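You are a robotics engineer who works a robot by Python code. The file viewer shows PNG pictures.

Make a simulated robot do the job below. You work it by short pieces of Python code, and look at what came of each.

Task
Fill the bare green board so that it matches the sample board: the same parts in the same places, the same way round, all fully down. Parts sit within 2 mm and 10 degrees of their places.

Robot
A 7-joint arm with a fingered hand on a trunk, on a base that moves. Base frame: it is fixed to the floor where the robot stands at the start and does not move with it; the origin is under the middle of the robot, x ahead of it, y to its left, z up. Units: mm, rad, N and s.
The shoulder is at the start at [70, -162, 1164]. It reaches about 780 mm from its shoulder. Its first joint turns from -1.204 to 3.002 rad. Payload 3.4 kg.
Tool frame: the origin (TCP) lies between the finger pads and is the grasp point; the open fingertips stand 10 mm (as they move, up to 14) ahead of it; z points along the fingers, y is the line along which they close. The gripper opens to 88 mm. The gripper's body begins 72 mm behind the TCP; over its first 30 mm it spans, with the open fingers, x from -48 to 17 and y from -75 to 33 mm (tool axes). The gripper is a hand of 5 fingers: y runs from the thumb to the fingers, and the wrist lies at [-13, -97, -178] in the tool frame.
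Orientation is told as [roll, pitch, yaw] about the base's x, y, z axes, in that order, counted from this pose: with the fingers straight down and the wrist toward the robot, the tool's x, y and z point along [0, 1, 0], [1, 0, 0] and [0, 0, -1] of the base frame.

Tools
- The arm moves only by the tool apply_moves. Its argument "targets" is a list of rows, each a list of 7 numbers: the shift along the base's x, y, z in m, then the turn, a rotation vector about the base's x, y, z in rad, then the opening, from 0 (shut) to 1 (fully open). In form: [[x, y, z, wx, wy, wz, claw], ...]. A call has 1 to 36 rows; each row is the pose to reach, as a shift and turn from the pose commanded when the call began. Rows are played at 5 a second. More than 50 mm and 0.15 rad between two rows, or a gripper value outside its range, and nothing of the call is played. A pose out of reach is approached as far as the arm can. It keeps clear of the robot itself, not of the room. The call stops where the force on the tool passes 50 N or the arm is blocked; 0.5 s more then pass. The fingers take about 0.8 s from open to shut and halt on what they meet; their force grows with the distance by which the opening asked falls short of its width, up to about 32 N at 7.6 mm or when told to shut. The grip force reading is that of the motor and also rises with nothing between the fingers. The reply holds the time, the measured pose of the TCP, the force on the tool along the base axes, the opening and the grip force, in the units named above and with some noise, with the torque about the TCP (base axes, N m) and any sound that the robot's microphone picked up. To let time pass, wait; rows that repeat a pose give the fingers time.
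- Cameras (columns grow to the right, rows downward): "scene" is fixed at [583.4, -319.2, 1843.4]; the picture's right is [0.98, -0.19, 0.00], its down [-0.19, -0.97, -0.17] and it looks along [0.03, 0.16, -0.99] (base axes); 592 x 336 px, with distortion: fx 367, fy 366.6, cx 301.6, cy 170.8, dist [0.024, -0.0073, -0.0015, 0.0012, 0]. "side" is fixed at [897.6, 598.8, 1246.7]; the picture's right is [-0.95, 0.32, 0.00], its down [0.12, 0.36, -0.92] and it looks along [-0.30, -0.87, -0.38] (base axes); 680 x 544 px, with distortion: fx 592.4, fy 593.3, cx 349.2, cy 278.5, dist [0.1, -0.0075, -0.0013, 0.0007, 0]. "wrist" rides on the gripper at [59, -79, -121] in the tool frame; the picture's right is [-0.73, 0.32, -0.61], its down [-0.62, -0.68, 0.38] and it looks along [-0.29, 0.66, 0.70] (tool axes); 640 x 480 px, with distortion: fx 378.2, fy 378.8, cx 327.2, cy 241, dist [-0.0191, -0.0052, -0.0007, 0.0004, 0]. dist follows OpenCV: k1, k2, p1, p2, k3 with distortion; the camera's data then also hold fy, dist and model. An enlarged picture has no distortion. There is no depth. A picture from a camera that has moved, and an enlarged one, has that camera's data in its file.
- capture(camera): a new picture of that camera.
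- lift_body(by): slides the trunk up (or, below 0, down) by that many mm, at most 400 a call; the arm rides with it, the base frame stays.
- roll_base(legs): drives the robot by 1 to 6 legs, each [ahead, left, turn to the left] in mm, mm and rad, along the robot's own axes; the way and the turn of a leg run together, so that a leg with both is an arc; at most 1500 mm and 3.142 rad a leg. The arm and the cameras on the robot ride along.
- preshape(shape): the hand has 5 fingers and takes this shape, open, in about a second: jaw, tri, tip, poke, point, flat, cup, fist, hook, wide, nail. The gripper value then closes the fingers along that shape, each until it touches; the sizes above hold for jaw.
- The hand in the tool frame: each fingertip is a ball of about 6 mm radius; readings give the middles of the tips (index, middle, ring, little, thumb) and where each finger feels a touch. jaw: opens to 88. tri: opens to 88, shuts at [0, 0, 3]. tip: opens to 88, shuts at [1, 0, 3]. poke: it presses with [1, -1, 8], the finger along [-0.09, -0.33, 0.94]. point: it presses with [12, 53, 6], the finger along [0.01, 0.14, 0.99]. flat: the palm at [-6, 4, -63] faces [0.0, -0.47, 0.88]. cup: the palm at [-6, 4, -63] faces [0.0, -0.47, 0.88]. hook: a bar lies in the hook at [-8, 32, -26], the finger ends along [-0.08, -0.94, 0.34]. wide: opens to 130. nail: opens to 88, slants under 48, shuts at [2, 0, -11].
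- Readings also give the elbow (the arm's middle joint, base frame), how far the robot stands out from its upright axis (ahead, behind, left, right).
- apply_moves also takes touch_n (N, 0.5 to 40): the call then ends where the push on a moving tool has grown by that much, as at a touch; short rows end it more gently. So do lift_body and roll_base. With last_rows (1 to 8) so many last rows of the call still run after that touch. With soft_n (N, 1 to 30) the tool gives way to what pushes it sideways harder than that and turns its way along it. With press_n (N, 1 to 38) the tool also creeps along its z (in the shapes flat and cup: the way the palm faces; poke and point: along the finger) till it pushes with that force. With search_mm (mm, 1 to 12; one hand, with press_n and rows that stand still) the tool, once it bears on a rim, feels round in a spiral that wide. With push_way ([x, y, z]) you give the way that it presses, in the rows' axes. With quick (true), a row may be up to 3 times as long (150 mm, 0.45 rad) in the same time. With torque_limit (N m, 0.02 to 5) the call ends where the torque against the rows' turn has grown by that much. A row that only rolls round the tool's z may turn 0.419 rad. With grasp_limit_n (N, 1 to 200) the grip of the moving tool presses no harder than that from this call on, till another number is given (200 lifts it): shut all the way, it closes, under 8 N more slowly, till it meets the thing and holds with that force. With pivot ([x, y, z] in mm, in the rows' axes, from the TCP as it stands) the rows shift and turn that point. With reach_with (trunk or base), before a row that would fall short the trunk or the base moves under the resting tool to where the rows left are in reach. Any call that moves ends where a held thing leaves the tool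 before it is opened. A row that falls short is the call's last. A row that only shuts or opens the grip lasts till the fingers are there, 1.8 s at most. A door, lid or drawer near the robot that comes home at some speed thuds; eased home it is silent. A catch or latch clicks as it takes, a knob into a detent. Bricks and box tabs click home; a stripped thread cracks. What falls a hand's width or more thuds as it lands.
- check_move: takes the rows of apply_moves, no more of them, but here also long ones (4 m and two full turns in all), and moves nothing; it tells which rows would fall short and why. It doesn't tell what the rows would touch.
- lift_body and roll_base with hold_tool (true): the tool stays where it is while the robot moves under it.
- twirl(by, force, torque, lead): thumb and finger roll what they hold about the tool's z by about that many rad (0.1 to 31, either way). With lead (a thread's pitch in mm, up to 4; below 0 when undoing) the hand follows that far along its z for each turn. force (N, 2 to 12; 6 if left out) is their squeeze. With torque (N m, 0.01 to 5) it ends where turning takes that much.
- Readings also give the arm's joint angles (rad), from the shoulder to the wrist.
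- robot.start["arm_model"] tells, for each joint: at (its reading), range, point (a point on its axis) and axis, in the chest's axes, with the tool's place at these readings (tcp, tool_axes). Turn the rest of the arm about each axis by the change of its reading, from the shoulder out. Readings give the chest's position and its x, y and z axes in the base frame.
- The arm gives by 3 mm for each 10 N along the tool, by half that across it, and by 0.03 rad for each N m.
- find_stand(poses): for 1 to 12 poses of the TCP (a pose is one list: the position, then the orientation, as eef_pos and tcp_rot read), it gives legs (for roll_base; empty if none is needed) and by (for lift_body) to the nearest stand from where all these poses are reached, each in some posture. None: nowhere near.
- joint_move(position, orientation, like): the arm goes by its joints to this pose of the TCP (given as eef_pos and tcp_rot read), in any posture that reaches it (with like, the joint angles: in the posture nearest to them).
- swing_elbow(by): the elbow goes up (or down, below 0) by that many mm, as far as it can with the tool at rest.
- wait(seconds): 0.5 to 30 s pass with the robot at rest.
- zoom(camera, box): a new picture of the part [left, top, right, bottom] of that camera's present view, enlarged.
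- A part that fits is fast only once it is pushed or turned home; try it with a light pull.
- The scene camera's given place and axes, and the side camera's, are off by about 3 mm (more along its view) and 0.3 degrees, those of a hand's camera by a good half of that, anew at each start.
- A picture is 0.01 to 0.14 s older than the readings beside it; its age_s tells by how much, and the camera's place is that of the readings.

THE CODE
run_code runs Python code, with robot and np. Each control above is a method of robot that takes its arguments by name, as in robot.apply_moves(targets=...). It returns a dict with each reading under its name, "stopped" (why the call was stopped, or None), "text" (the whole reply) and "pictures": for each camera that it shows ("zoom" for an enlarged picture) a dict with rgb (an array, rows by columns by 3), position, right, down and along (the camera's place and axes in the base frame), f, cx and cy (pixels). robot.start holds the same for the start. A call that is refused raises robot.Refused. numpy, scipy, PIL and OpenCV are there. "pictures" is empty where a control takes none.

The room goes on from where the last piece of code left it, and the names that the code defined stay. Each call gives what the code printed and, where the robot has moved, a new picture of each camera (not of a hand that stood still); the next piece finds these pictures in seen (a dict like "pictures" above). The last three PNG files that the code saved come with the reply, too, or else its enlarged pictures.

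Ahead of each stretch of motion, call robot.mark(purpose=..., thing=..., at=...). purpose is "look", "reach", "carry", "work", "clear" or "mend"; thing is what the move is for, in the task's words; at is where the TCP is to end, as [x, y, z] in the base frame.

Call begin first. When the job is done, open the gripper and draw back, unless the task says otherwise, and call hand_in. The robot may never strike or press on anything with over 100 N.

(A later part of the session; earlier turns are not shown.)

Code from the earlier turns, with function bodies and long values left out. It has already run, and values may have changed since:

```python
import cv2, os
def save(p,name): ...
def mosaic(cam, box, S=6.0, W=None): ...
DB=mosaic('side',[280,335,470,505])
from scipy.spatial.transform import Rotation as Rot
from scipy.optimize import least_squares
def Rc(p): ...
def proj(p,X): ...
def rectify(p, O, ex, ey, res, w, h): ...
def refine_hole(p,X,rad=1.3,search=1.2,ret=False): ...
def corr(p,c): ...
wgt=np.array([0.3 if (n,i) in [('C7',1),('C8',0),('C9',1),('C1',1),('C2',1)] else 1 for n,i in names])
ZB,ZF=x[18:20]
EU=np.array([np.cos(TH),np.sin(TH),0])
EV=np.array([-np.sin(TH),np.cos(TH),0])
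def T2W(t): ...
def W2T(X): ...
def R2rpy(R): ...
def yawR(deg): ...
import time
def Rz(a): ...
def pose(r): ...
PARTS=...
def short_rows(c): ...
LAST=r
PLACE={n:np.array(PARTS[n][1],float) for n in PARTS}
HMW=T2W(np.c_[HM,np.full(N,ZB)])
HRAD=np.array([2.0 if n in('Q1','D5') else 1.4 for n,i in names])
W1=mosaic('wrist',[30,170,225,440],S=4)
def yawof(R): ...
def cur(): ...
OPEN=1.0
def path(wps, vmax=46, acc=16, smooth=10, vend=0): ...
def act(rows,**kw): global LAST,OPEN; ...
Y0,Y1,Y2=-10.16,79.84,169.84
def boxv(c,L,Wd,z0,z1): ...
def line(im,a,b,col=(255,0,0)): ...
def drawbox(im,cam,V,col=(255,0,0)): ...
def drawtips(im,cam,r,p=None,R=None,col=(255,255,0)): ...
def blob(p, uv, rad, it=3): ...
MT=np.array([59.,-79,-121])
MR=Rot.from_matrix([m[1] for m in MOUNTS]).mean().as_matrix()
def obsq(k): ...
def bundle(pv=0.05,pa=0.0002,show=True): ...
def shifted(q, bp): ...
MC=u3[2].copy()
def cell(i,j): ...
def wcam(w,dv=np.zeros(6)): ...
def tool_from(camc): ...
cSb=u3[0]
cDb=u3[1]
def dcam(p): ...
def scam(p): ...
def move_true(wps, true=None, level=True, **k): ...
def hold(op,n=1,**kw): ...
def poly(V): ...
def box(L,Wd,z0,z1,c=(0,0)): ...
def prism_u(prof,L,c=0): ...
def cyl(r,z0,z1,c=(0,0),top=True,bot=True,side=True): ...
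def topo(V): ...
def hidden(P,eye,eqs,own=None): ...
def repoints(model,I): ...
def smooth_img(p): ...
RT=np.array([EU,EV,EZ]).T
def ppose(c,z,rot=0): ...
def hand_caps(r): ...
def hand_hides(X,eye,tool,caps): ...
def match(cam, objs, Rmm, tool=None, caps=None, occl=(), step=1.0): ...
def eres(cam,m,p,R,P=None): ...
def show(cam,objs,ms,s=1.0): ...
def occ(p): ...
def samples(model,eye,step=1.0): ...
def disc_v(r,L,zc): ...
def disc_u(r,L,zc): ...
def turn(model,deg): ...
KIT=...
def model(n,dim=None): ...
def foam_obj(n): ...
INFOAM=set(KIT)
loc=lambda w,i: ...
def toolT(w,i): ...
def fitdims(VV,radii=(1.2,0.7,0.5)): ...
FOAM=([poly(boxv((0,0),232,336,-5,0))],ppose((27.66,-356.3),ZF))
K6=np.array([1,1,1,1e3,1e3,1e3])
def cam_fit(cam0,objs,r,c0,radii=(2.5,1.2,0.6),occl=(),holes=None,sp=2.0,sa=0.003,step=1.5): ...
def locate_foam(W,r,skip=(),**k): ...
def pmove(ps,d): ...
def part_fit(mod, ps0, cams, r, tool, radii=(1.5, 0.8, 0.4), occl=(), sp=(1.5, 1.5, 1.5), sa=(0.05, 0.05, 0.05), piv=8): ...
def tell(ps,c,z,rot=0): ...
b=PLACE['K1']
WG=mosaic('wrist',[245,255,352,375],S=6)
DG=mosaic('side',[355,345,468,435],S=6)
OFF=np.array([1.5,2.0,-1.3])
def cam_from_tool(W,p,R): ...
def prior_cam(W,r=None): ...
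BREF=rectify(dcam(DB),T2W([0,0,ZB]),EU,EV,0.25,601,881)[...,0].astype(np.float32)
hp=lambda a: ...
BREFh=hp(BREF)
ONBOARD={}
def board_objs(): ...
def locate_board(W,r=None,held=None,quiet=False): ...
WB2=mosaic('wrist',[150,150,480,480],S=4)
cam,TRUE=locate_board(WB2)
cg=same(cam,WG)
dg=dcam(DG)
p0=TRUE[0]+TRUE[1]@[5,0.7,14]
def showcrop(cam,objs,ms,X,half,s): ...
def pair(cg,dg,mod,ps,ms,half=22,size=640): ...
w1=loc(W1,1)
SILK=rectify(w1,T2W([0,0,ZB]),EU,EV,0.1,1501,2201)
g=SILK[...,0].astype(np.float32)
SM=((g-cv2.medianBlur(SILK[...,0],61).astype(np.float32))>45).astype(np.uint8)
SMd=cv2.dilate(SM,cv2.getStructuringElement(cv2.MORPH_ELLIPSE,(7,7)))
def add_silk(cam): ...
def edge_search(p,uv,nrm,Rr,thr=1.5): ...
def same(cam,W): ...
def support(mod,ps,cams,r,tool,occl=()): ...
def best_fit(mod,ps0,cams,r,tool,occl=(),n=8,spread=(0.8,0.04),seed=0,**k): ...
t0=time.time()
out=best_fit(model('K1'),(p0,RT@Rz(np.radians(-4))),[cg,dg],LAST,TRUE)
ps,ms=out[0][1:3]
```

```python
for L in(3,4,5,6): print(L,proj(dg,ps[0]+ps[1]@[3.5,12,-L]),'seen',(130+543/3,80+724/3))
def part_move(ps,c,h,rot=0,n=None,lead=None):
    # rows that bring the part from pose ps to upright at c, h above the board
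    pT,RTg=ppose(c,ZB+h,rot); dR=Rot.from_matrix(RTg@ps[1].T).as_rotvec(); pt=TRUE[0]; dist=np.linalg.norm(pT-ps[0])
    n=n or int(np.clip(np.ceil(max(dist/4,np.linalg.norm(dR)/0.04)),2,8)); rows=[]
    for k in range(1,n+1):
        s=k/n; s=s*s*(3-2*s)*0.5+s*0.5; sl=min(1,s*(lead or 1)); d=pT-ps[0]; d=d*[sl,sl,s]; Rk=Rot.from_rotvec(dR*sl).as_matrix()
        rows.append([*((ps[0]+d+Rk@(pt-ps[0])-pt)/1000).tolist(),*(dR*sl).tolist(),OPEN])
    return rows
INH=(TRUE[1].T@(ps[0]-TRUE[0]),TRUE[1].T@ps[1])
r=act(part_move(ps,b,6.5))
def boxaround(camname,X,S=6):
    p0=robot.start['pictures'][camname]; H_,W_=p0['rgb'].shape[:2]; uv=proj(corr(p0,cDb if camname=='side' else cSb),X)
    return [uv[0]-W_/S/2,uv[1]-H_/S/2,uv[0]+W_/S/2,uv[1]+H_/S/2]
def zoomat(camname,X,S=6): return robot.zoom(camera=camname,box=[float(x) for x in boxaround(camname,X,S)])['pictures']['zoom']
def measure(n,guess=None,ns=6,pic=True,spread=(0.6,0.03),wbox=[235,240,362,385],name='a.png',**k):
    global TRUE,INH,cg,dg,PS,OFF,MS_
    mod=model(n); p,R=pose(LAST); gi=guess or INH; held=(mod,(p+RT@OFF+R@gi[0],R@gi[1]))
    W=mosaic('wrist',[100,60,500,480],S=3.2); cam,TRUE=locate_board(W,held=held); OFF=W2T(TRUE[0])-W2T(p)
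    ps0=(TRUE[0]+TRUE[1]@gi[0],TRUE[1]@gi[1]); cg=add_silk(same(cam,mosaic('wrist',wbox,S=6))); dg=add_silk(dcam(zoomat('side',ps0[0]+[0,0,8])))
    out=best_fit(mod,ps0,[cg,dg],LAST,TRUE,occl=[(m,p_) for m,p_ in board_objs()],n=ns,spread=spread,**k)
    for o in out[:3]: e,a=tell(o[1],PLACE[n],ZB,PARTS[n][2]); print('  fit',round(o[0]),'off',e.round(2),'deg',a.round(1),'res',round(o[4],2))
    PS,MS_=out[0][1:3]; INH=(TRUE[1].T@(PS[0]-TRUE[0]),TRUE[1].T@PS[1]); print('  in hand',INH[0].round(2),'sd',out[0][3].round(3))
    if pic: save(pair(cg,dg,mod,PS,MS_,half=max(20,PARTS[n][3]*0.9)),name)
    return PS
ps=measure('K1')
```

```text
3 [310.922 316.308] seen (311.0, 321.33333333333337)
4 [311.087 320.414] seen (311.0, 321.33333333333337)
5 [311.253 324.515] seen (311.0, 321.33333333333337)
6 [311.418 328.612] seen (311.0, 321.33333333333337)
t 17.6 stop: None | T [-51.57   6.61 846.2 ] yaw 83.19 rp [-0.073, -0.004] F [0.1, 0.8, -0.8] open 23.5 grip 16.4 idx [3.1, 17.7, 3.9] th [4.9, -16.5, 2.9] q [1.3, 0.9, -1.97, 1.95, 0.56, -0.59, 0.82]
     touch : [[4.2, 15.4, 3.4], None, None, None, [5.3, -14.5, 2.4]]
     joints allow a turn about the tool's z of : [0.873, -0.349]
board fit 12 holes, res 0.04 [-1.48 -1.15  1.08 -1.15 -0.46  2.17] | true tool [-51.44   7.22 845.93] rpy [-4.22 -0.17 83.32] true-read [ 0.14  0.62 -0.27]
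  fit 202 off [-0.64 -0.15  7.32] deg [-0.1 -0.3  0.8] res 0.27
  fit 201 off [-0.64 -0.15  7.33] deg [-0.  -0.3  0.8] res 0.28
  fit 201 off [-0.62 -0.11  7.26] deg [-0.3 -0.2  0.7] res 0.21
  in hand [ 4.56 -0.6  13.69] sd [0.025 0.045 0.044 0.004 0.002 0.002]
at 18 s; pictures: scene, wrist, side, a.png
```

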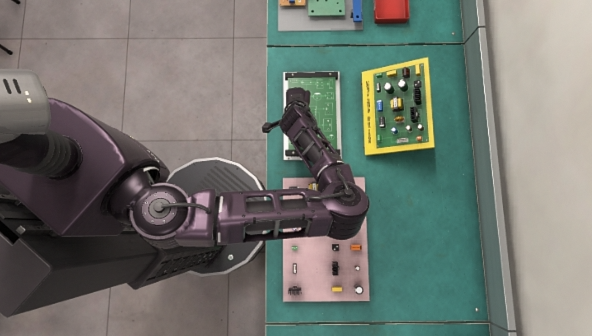

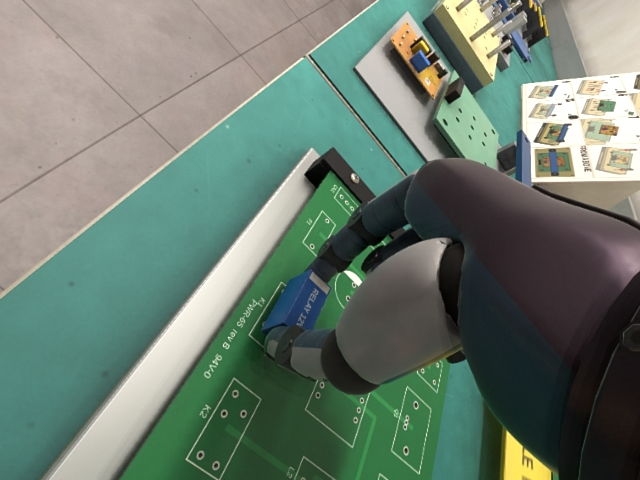

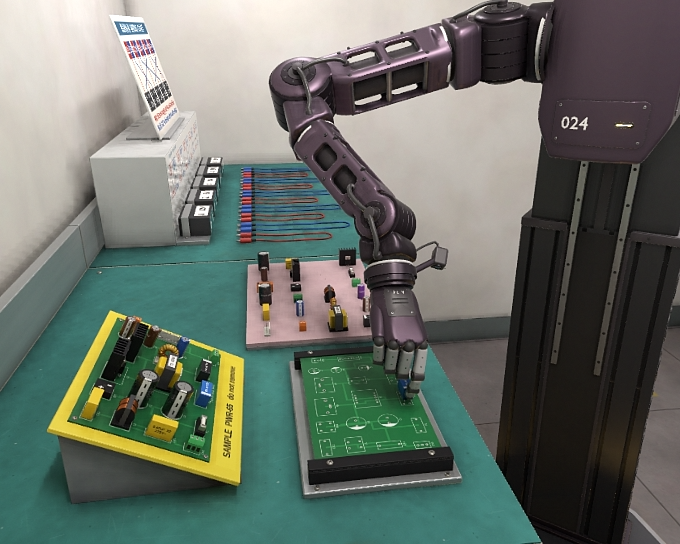

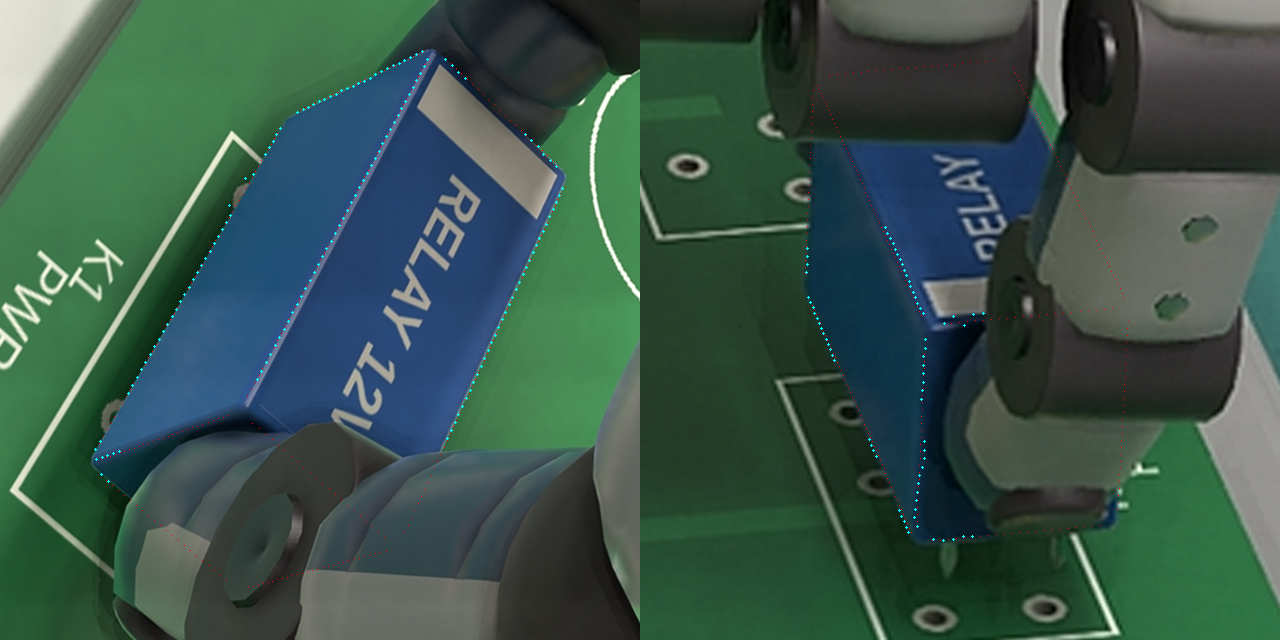

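```python
r=act(part_move(PS,b,-1.5,n=7,lead=5),touch_n=5)
ps=measure('K1')
```

```text
t 19.3 stop: stopped in row 6: the force on the tool changed by as much as was asked; the commanded pose now lies on the row's line, as far along as the tool got | T [-51.83   6.36 843.  ] yaw 82.33 rp [-0.072, -0.004] F [-0.3, 0.2, 2.3] open 23.5 grip 16.1 idx [4.2, 18.2, 2.9] th [3.1, -16.9, 2.6] q [1.28, 0.9, -1.96, 1.94, 0.54, -0.59, 0.84]
     touch : [[2.4, 14.7, 3.1], None, None, None, [3.1, -13.6, 3.2]]
     joints allow a turn about the tool's z of : [0.873, -0.349]
     stopped in row 6 : the force on the tool changed by as much as was asked; the commanded pose now lies on the row's line, as far along as the tool got
board fit 9 holes, res 0.04 [ 0.31  0.81 -0.1  -0.76  0.82  3.98] | true tool [-51.94   7.98 842.52] rpy [-4.08 -0.18 82.56] true-read [-0.11  1.62 -0.48]
  fit 215 off [0.17 0.79 4.2 ] deg [-0.5 -1.5  4.2] res 0.25
  fit 215 off [0.17 0.8  4.2 ] deg [-0.4 -1.5  4.3] res 0.25
  fit 213 off [0.17 0.79 4.2 ] deg [-0.6 -1.6  4.2] res 0.23
  in hand [ 3.18 -0.53 13.5 ] sd [0.019 0.046 0.034 0.004 0.002 0.002]
at 19 s; pictures: scene, wrist, side, a.png
```

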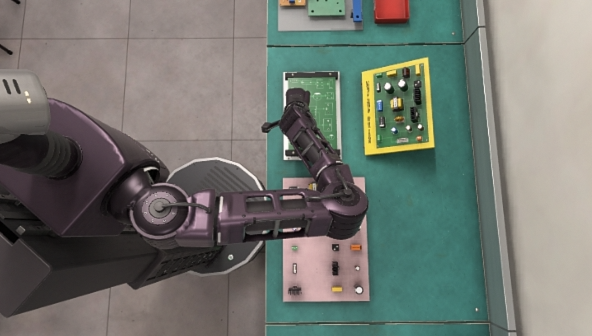

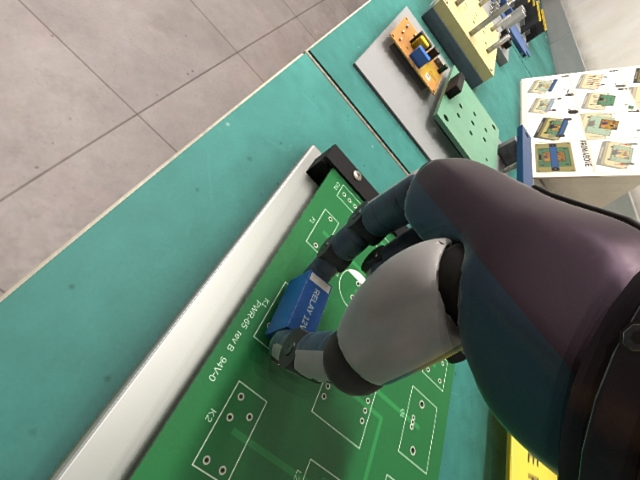

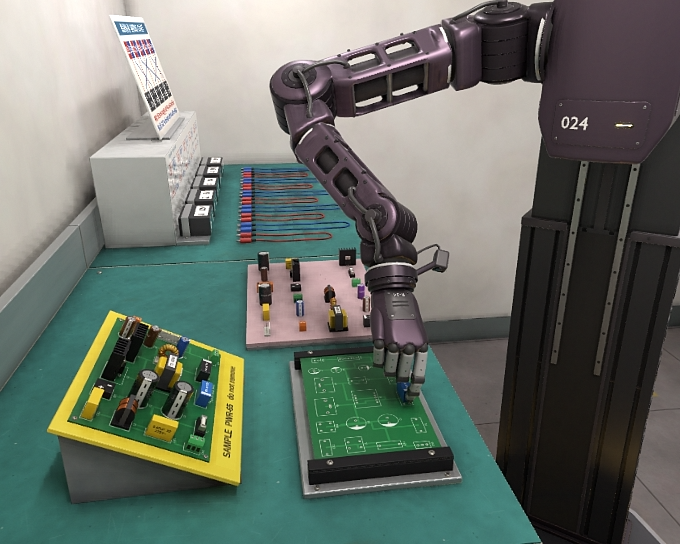

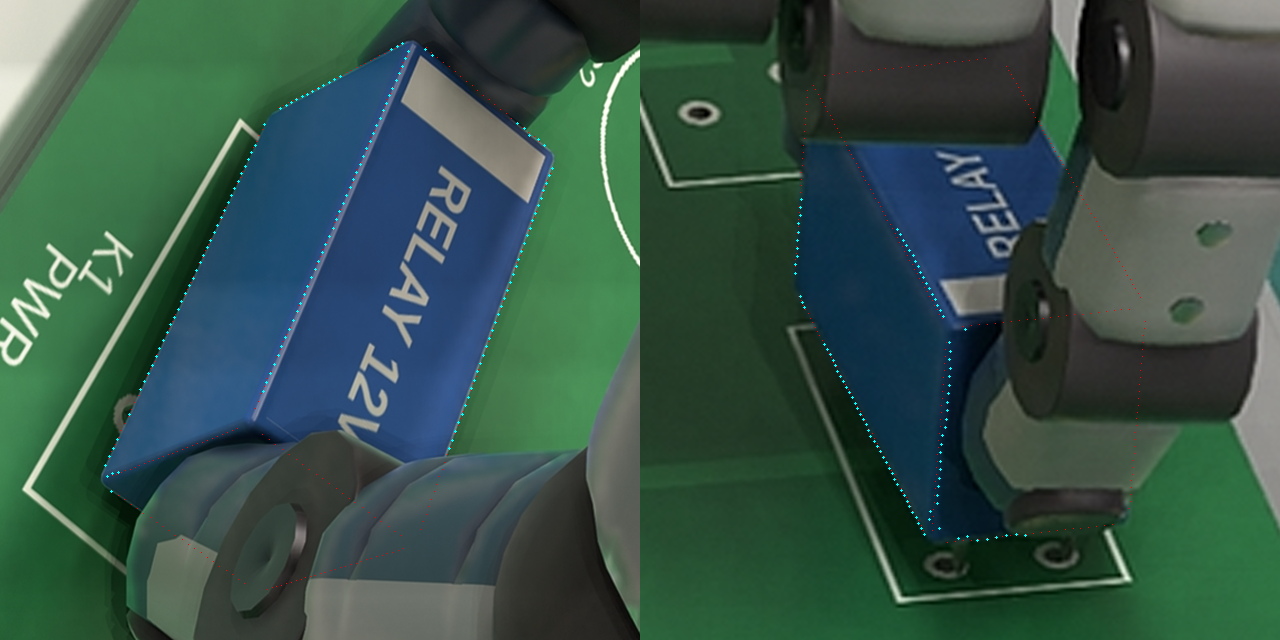

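```python
robot.mark(purpose='carry',thing='blue relay K1',at=list(T2W([*b,ZB+14]).round(1)))
r=act(part_move(PS,b,5.6,n=3))
ps=measure('K1')
```

```text
t 20.3 stop: None | T [-51.38   3.8  844.8 ] yaw 78.09 rp [-0.041, -0.009] F [-0.2, -0.2, 0.2] open 23.5 grip 15.8 idx [4.2, 18.2, 2.9] th [3.9, -16.9, 2.8] q [1.25, 0.92, -1.92, 1.95, 0.52, -0.63, 0.91]
     touch : [[3.6, 15.5, 2.8], None, None, None, [4.4, -14.2, 2.9]]
     joints allow a turn about the tool's z of : [0.873, -0.349]
board fit 11 holes, res 0.02 [ 1.03  0.95 -0.96 -1.81 -0.72  1.71] | true tool [-50.65   6.45 843.3 ] rpy [-2.41 -0.42 78.19] true-read [ 0.72  2.65 -1.5 ]
  fit 224 off [ 0.5  -0.53  4.71] deg [ 0.1  0.9 -1.3] res 0.14
  fit 224 off [ 0.5  -0.54  4.71] deg [ 0.   0.9 -1.3] res 0.16
  fit 196 off [ 0.44 -0.44  4.54] deg [-0.1  2.3 -1.3] res 0.41
  in hand [ 3.72 -0.57 13.81] sd [0.019 0.044 0.034 0.003 0.001 0.001]
at 20 s; pictures: scene, wrist, side, a.png
```

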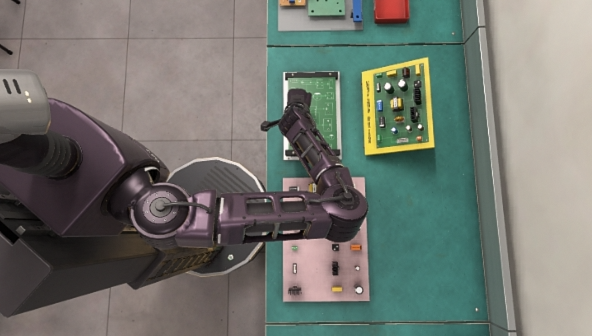

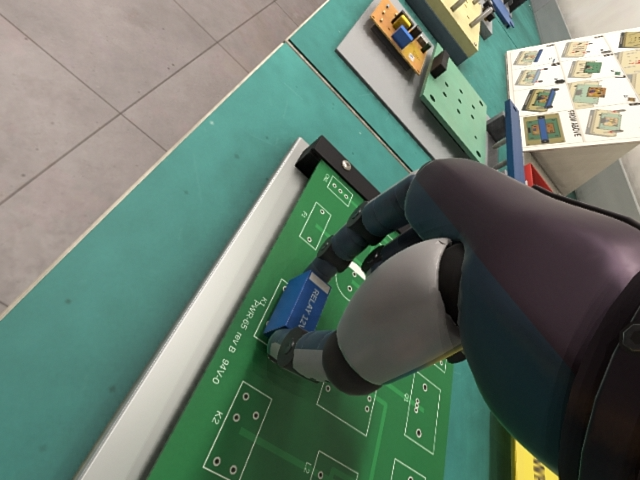

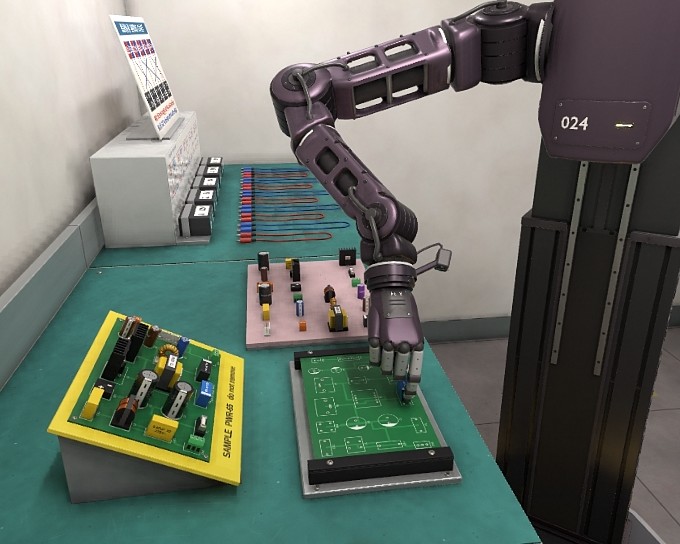

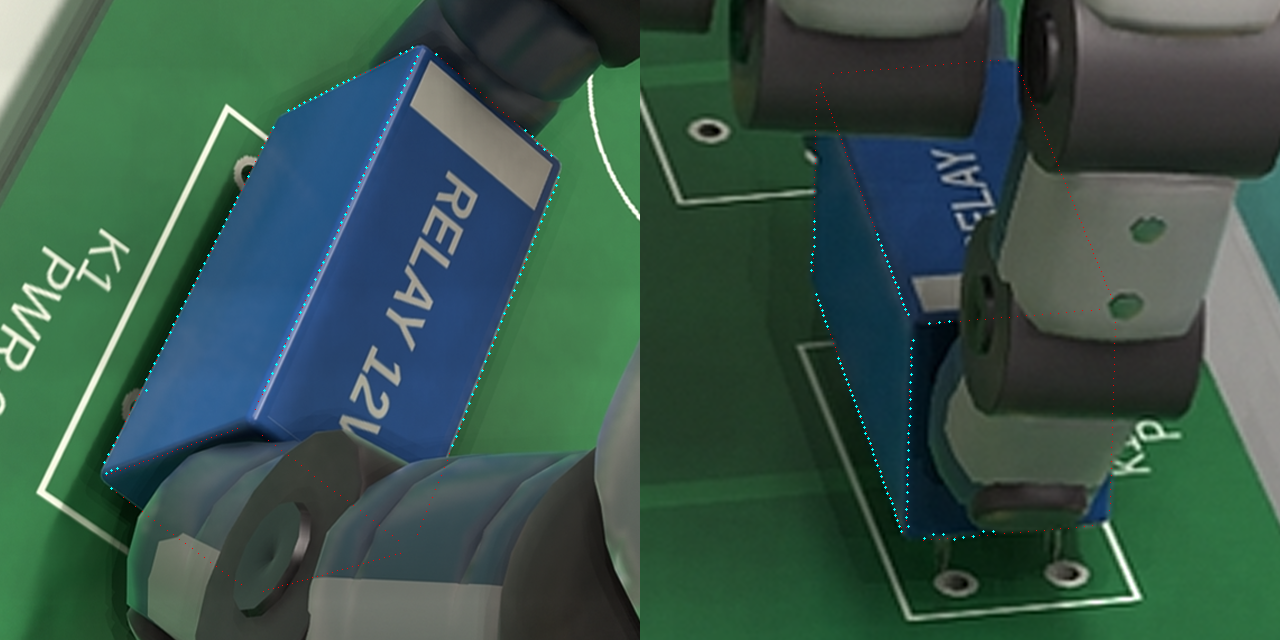

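```python
h=W2T(PS[0])[2]-ZB
rows=part_move(PS,b,h,n=2); rows+= [rows[-1]]*3
r=act(rows,press_n=5,push_way=[0,0,-1])
ps=measure('K1')
```

```text
t 21.6 stop: None | T [-51.92   5.12 838.7 ] yaw 79.58 rp [-0.055, -0.012] F [1.4, -1.5, 6.2] open 23.8 grip 16.3 idx [2.8, 17.8, 3.0] th [3.5, -18.1, 3.1] q [1.24, 0.9, -1.92, 1.94, 0.5, -0.61, 0.9]
     mean force : [0.67, -0.55, 2.24]
     touch : [[4.7, 15.0, 2.9], None, None, None, [3.9, -13.4, 3.4]]
     joints allow a turn about the tool's z of : [0.873, -0.349]
board fit 10 holes, res 0.01 [-0.14 -0.63  0.77 -0.62  0.02 -0.37] | true tool [-51.18   7.04 837.92] rpy [-3.16 -0.65 79.56] true-read [ 0.73  1.91 -0.78]
  fit 203 off [-0.12 -0.17  0.21] deg [-0.   0.4 -1.2] res 0.15
  fit 201 off [-0.12 -0.19  0.2 ] deg [-0.   0.4 -1.1] res 0.16
  fit 200 off [-0.12 -0.19  0.2 ] deg [-0.1  0.4 -1.2] res 0.16
  in hand [ 3.94 -0.78 12.89] sd [0.024 0.043 0.04  0.003 0.001 0.002]
at 22 s; pictures: scene, wrist, side, a.png
```

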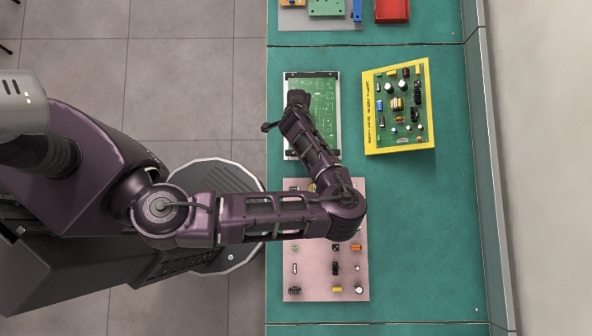

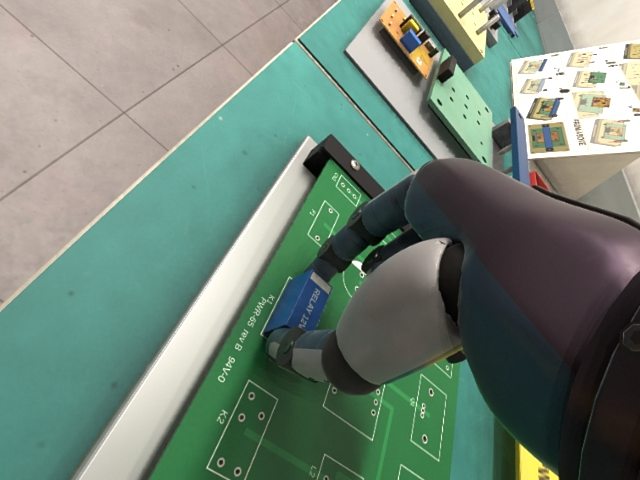

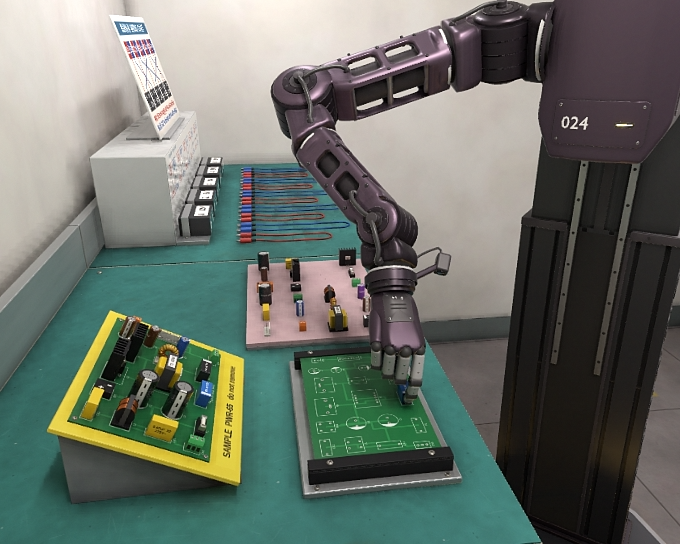

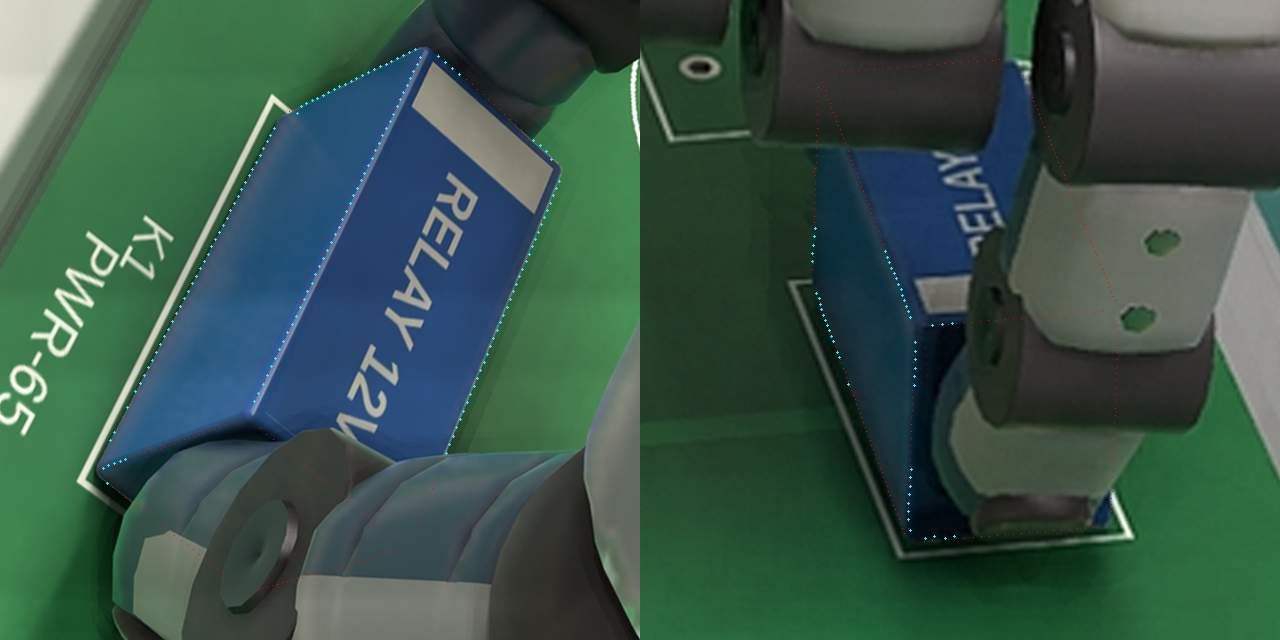

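```python
def torows(S,tilt=None):
    p0,Rn=pose(LAST); rows=[]; t0=Rot.from_matrix(Rn@yawR(yawof(Rn)).T).as_rotvec(); t1=np.zeros(3) if tilt is None else np.asarray(tilt)
    for k,s in enumerate(S):
        f=(k+1)/len(S); f=f*f*(3-2*f); Rt=Rot.from_rotvec(t0*(1-f)+t1*f).as_matrix()@yawR(s[3])
        rows.append([*((T2W(s[:3])-p0)/1000).tolist(),*Rot.from_matrix(Rt@Rn.T).as_rotvec().tolist(),float(np.clip(s[4]/88,0,1))])
    return rows
def go(wps,pre=None,post=None,tilt=None,kw={},dry=False,**pk):
    t,y=cur(); op=OPEN*88 if pre is None else pre
    S=path([(*t,y,op)]+list(wps),**pk); rows=torows(S,tilt)
    if pre is not None: rows=[[0,0,0,0,0,0,pre/88]]+rows
    if post is not None: rows=rows+[rows[-1][:6]+[post/88]]
    c=robot.check_move(targets=rows)
    if short_rows(c): print('NOT MOVED',len(rows),c['would fall short']); return None
    if dry: print('ok',len(rows)); return rows
    print(len(rows),'rows'); return act(rows,**kw)
def move_true(wps,off=None,**k):
    pt,Rt=TRUE; t,y=cur(); o0=W2T(pt)-t; o1=o0 if off is None else np.asarray(off)
    W=[(*(np.array(w[:3])-(o0 if np.hypot(*(np.array(w[:2])-W2T(pt)[:2]))<40 else o1)),w[3],w[4]) for w in wps]
    return go(W,**k)
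def locate_foam(W=None,skip=(),pic=False):
    global TRUE,OFF,FCAM
    W=W or mosaic('wrist',[0,0,500,480],S=3); cam0=prior_cam(W); ns=[n for n in sorted(INFOAM) if n not in skip]; objs=[foam_obj(n) for n in ns]+[FOAM]
    c,ms,e,n=cam_fit(cam0,objs,LAST,np.zeros(6),radii=(3.5,2,1,0.6)); FCAM=corr(cam0,c); TRUE=tool_from(FCAM); t,y=cur(); OFF=W2T(TRUE[0])-t
    print('foam fit',(c*K6).round(2),'res',round(e,2),n,'| true tool',W2T(TRUE[0]).round(2),'rpy',np.degrees(R2rpy(TRUE[1])).round(2),'true-read',OFF.round(2))
    if pic: save(show(FCAM,objs,ms,0.75),'f.png')
    return e
ZC=ZB+62; OFFF=np.array([1.3,2.0,-1.2]); OFFB=np.array([0.3,1.5,-0.7])
def gpoint(n,gh,yaw,off=(0,0)):
    a=cell(*KIT[n][1])+off; d=Rz(np.radians(yaw+10.16))[:2,0]*0.4; return np.array([a[0]+d[0],a[1]+d[1],ZF+gh+3.0])
def to_next(n,gh,yaw,op,release,off=(0,0),up=None,via=None,hov=30,dry=False):
    global OFF
    g=gpoint(n,gh,yaw,off); t=W2T(TRUE[0]); y=cur()[1]; zc=up or ZC; zf=max(ZF+62,g[2]+hov+12)
    if not dry: robot.mark(purpose='reach',thing=NAME[n],at=T2W(g).round(1).tolist())
    r=move_true([(t[0],t[1],zc,y,release)]+(via or [])+[(g[0],g[1],zf,yaw,op),(g[0],g[1],g[2]+hov,yaw,op)],off=OFFF,smooth=12,dry=dry)
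    if r is not None and not dry: OFF=OFFF.copy(); locate_foam(pic=True)
    return r
def letgo(n,op):
    robot.mark(purpose='clear',thing=NAME[n],at=np.round(LAST['eef_pos'],1).tolist()); r=hold(op); ONBOARD[n]=1; return r
NAME={'K1':'blue relay K1','K2':'black relay K2','BR1':'bridge rectifier BR1','F1':'fuse F1','CN1':'green terminal CN1','CN2':'orange terminal CN2','CN3':'white header CN3','CN4':'green terminal CN4',
'CX1':'yellow capacitor CX1','CX2':'yellow capacitor CX2','L1':'choke L1','L2':'ring coil L2','T1':'transformer T1','Q1':'heat sink part Q1','D5':'heat sink part D5','C1':'big capacitor C1','C2':'big capacitor C2','C7':'brown capacitor C7','C8':'brown capacitor C8','C9':'blue capacitor C9'}
INFOAM.discard('K1')
letgo('K1',37)
r=to_next('BR1',6.2,Y2,31,37)
```

```text
t 23.8 stop: None | T [-51.99   5.52 838.7 ] yaw 79.35 rp [-0.055, -0.008] F [-0.3, -0.4, -0.2] open 37.2 grip 0.0 idx [0.1, 24.2, 3.2] th [0.5, -26.7, 3.1] q [1.24, 0.9, -1.92, 1.94, 0.51, -0.61, 0.9]
     mean force : [0.24, 0.18, 0.64]
     joints allow a turn about the tool's z of : [0.873, -0.349]
17 rows
t 27.9 stop: None | T [  54.42 -385.85  849.8 ] yaw 169.88 rp [-0.005, -0.004] F [-0.2, 0.8, 0.0] open 30.2 grip 0.0 idx [-0.1, 20.4, 3.0] th [-0.1, -22.0, 3.1] q [1.34, 1.53, -2.1, 1.44, 2.12, -1.34, -2.6]
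     joints allow a turn about the tool's z of : [2.793, -0.873]
foam fit [-0.45 -1.33 -0.54 -1.35  0.82  0.01] res 0.43 668 | true tool [  55.44 -385.42  848.02] rpy [ -0.2   -0.26 169.88] true-read [ 1.02  0.44 -1.78]
at 28 s; pictures: scene, wrist, side, f.png
```

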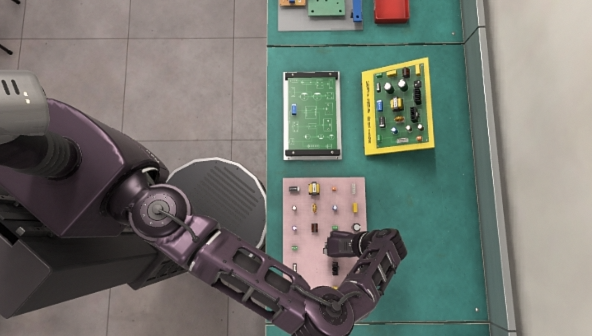

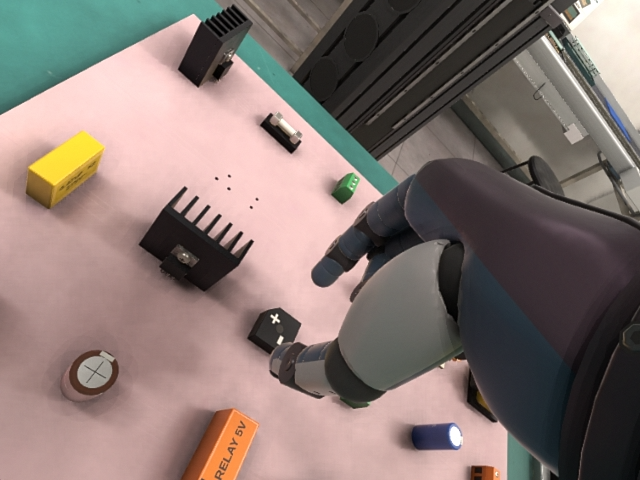

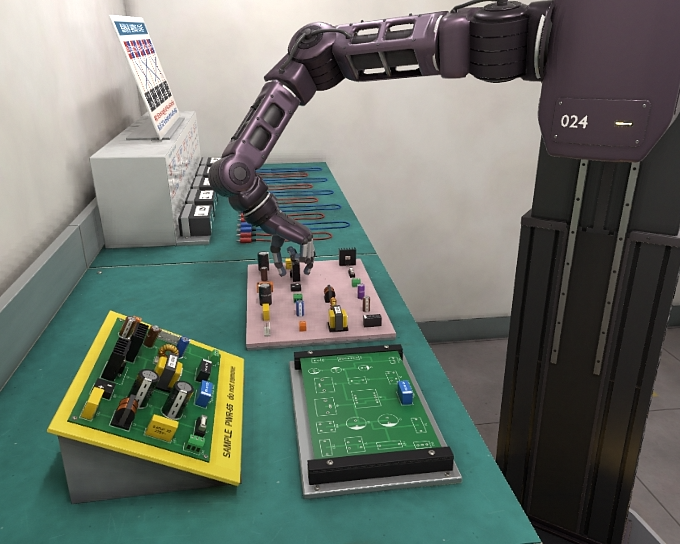

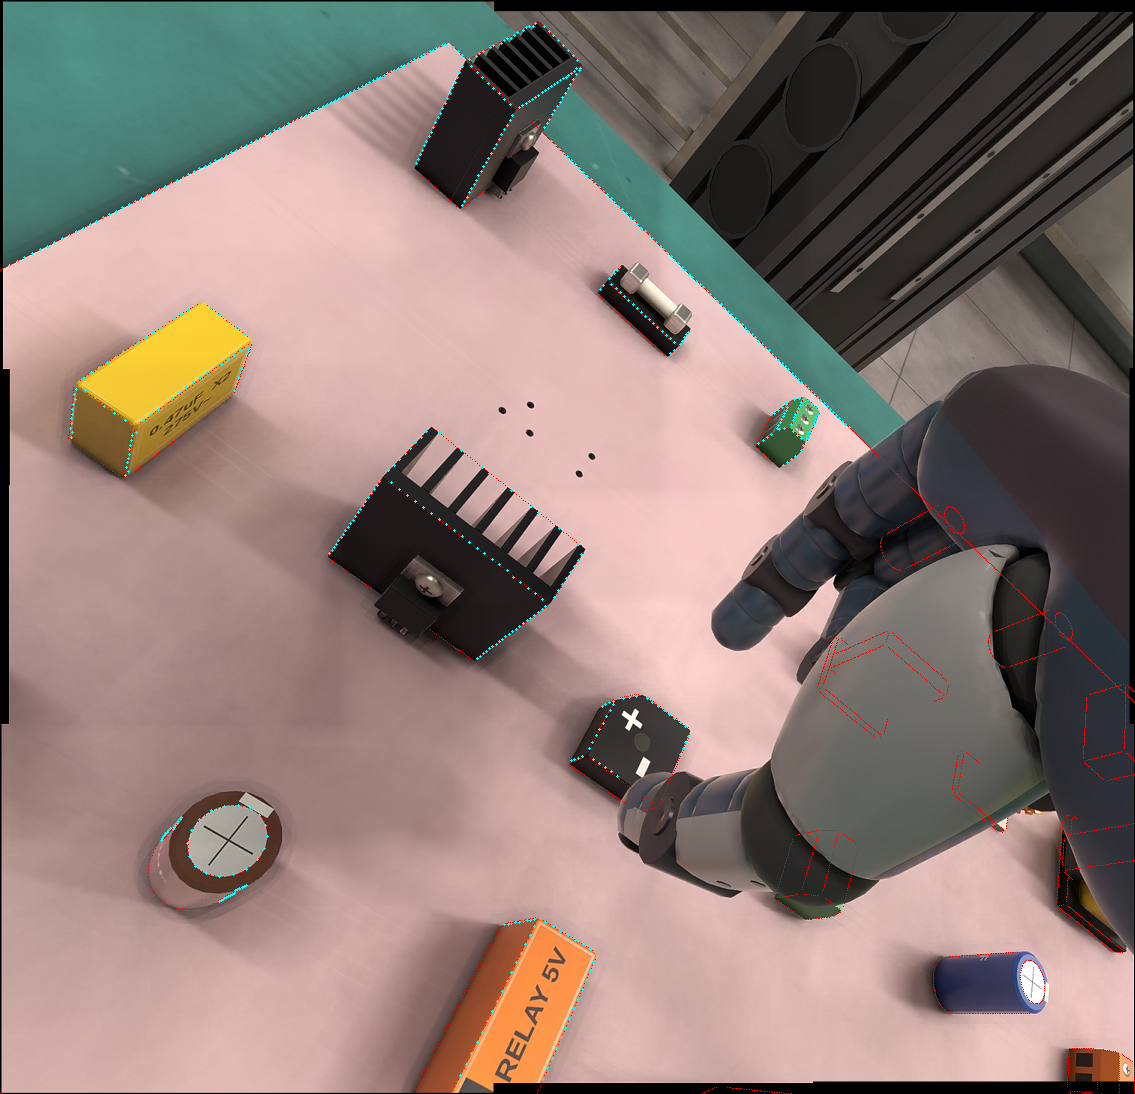

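```python
z1=dcam(zoomat('side',T2W([*PLACE['K1'],ZB+8]))); save(cv2.resize(z1['rgb'][150:400,200:480],None,fx=3,fy=3,interpolation=cv2.INTER_CUBIC),'a.png')
z2=dcam(zoomat('side',TRUE[0]+[0,0,15])); im=cv2.resize(z2['rgb'],None,fx=2.4,fy=2.4,interpolation=cv2.INTER_CUBIC)
for a_,b_,rad in hand_caps(LAST)[:8]:
    for X in(a_,b_):
        X=TRUE[1]@X+TRUE[0]; uv=proj(z2,X)*2.4+0.7; cv2.circle(im,tuple(np.round(uv).astype(int).tolist()),int(2.4*rad*z2['f']/((X-z2['position'])@z2['along'])),(255,255,0),1,cv2.LINE_AA)
save(im[150:1100,400:1300],'b.png')
```

```text
at 28 s; pictures: a.png, b.png
```

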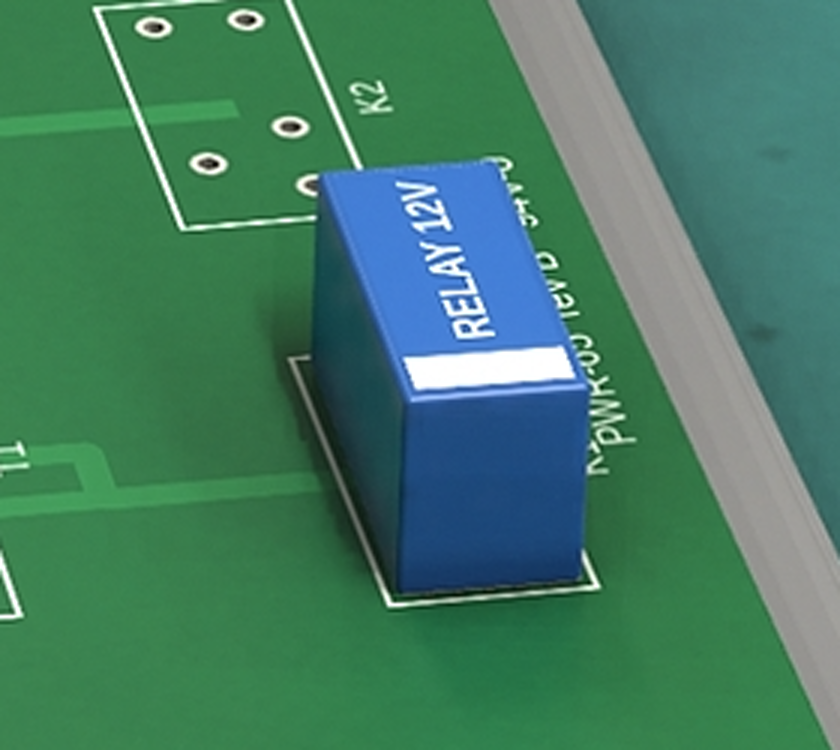

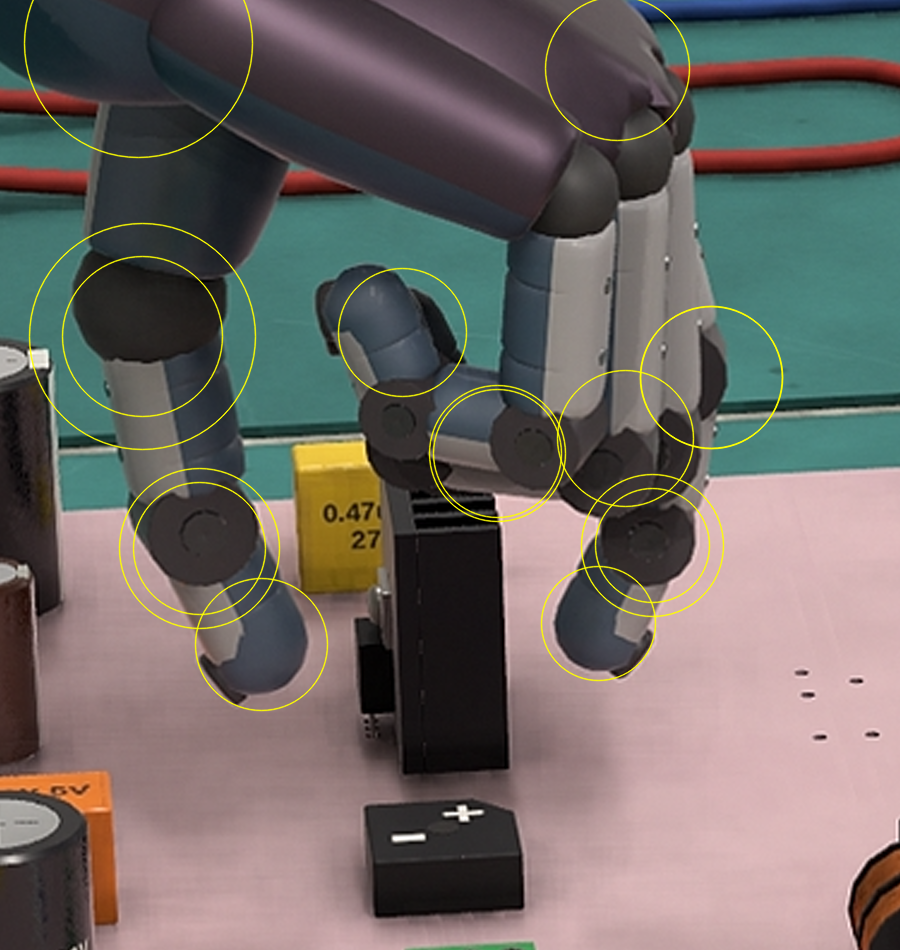

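```python
def descend(n,gh,yaw,off=(0,0),touch=3):
    g=gpoint(n,gh,yaw,off); t=W2T(TRUE[0]); op=OPEN*88
    return move_true([(g[0],g[1],g[2]+0.55*(t[2]-g[2]),yaw,op),(*g,yaw,op)],vmax=10,acc=6,smooth=3,kw=dict(touch_n=touch))
r=descend('BR1',6.6,Y2,touch=2); locate_foam()
```

```text
4 rows
t 30.1 stop: stopped in row 4: the force on the tool changed by as much as was asked; the commanded pose now lies on the row's line, as far along as the tool got | T [  54.51 -382.99  822.5 ] yaw 169.88 rp [-0.003, -0.004] F [0.8, -0.9, 1.5] open 30.2 grip 0.1 idx [-0.1, 20.4, 3.0] th [-0.1, -22.0, 3.1] q [1.26, 1.46, -2.13, 1.38, 2.18, -1.26, -2.66]
     touch : [None, None, None, None, [3.3, -25.4, 9.8]]
     joints allow a turn about the tool's z of : [2.793, -1.047]
     stopped in row 4 : the force on the tool changed by as much as was asked; the commanded pose now lies on the row's line, as far along as the tool got
foam fit [-0.86  0.25  0.72 -0.19 -0.52 -0.25] res 0.51 555 | true tool [  54.72 -382.45  821.39] rpy [ -0.17  -0.2  169.87] true-read [ 0.21  0.54 -1.11]
at 30 s; pictures: scene, wrist, side, 451_zoom.png, 452_zoom.png, 453_zoom.png
```

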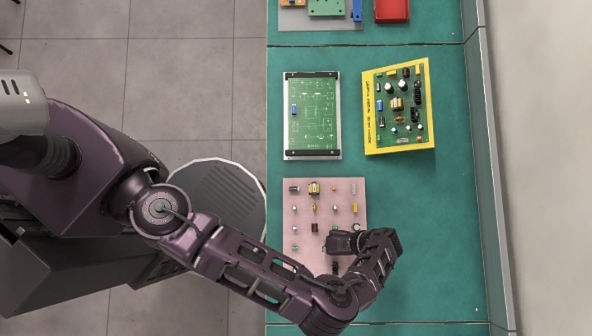

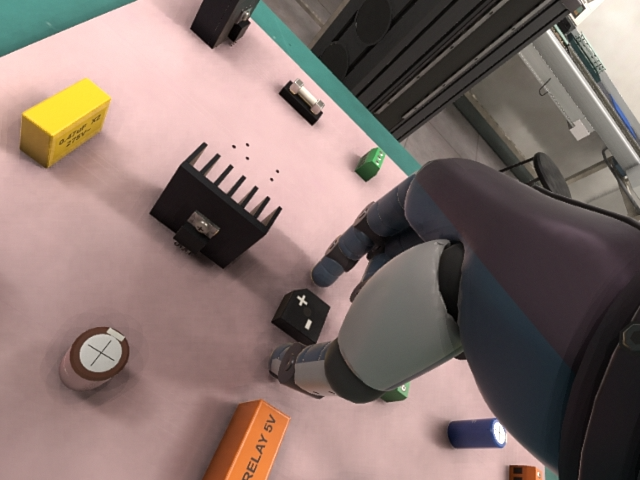

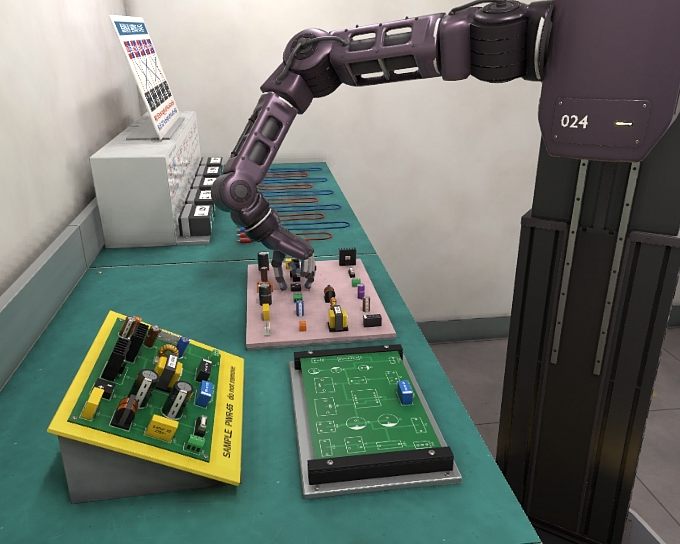

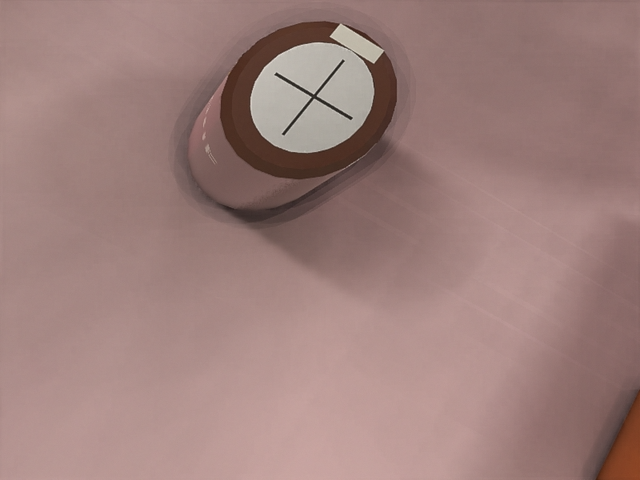

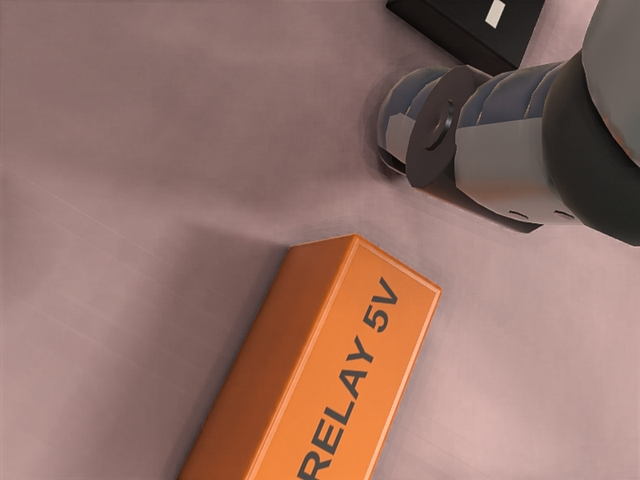

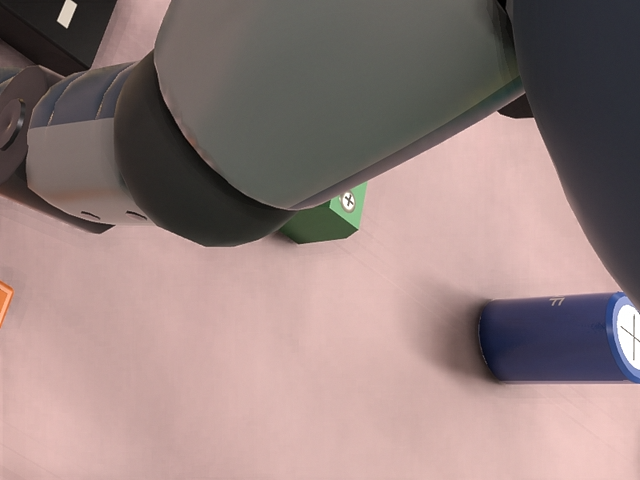

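```python
def inhand_from_foam(n):
    p,R=foam_obj(n)[1]; return (TRUE[1].T@(p-TRUE[0]),TRUE[1].T@R)
def pinchpic(name='a.png',box=[245,255,352,365]):
    W=mosaic('wrist',box,S=6); z=zoomat('side',TRUE[0]+[0,0,0]); a=cv2.resize(W['rgb'],(640,640),interpolation=cv2.INTER_AREA); b_=cv2.resize(z['rgb'][160:400,220:460],(640,640),interpolation=cv2.INTER_CUBIC)
    save(np.hstack([a,b_]),name)
r=hold(0,1,grasp_limit_n=10); INH=inhand_from_foam('BR1'); pinchpic()
```

```text
t 30.8 stop: None | T [  54.58 -384.5   822.8 ] yaw 169.88 rp [-0.003, -0.004] F [0.1, 0.1, 0.1] open 11.8 grip 4.1 idx [-0.6, 13.9, 4.1] th [-0.2, -15.4, 3.1] q [1.26, 1.46, -2.13, 1.38, 2.18, -1.26, -2.66]
     mean force : [0.39, 0.04, 1.68]
     touch : [[0.1, 10.4, 4.8], None, None, None, [0.8, -10.6, 4.9]]
     joints allow a turn about the tool's z of : [2.793, -1.047]
at 31 s; pictures: scene, wrist, side, a.png
```

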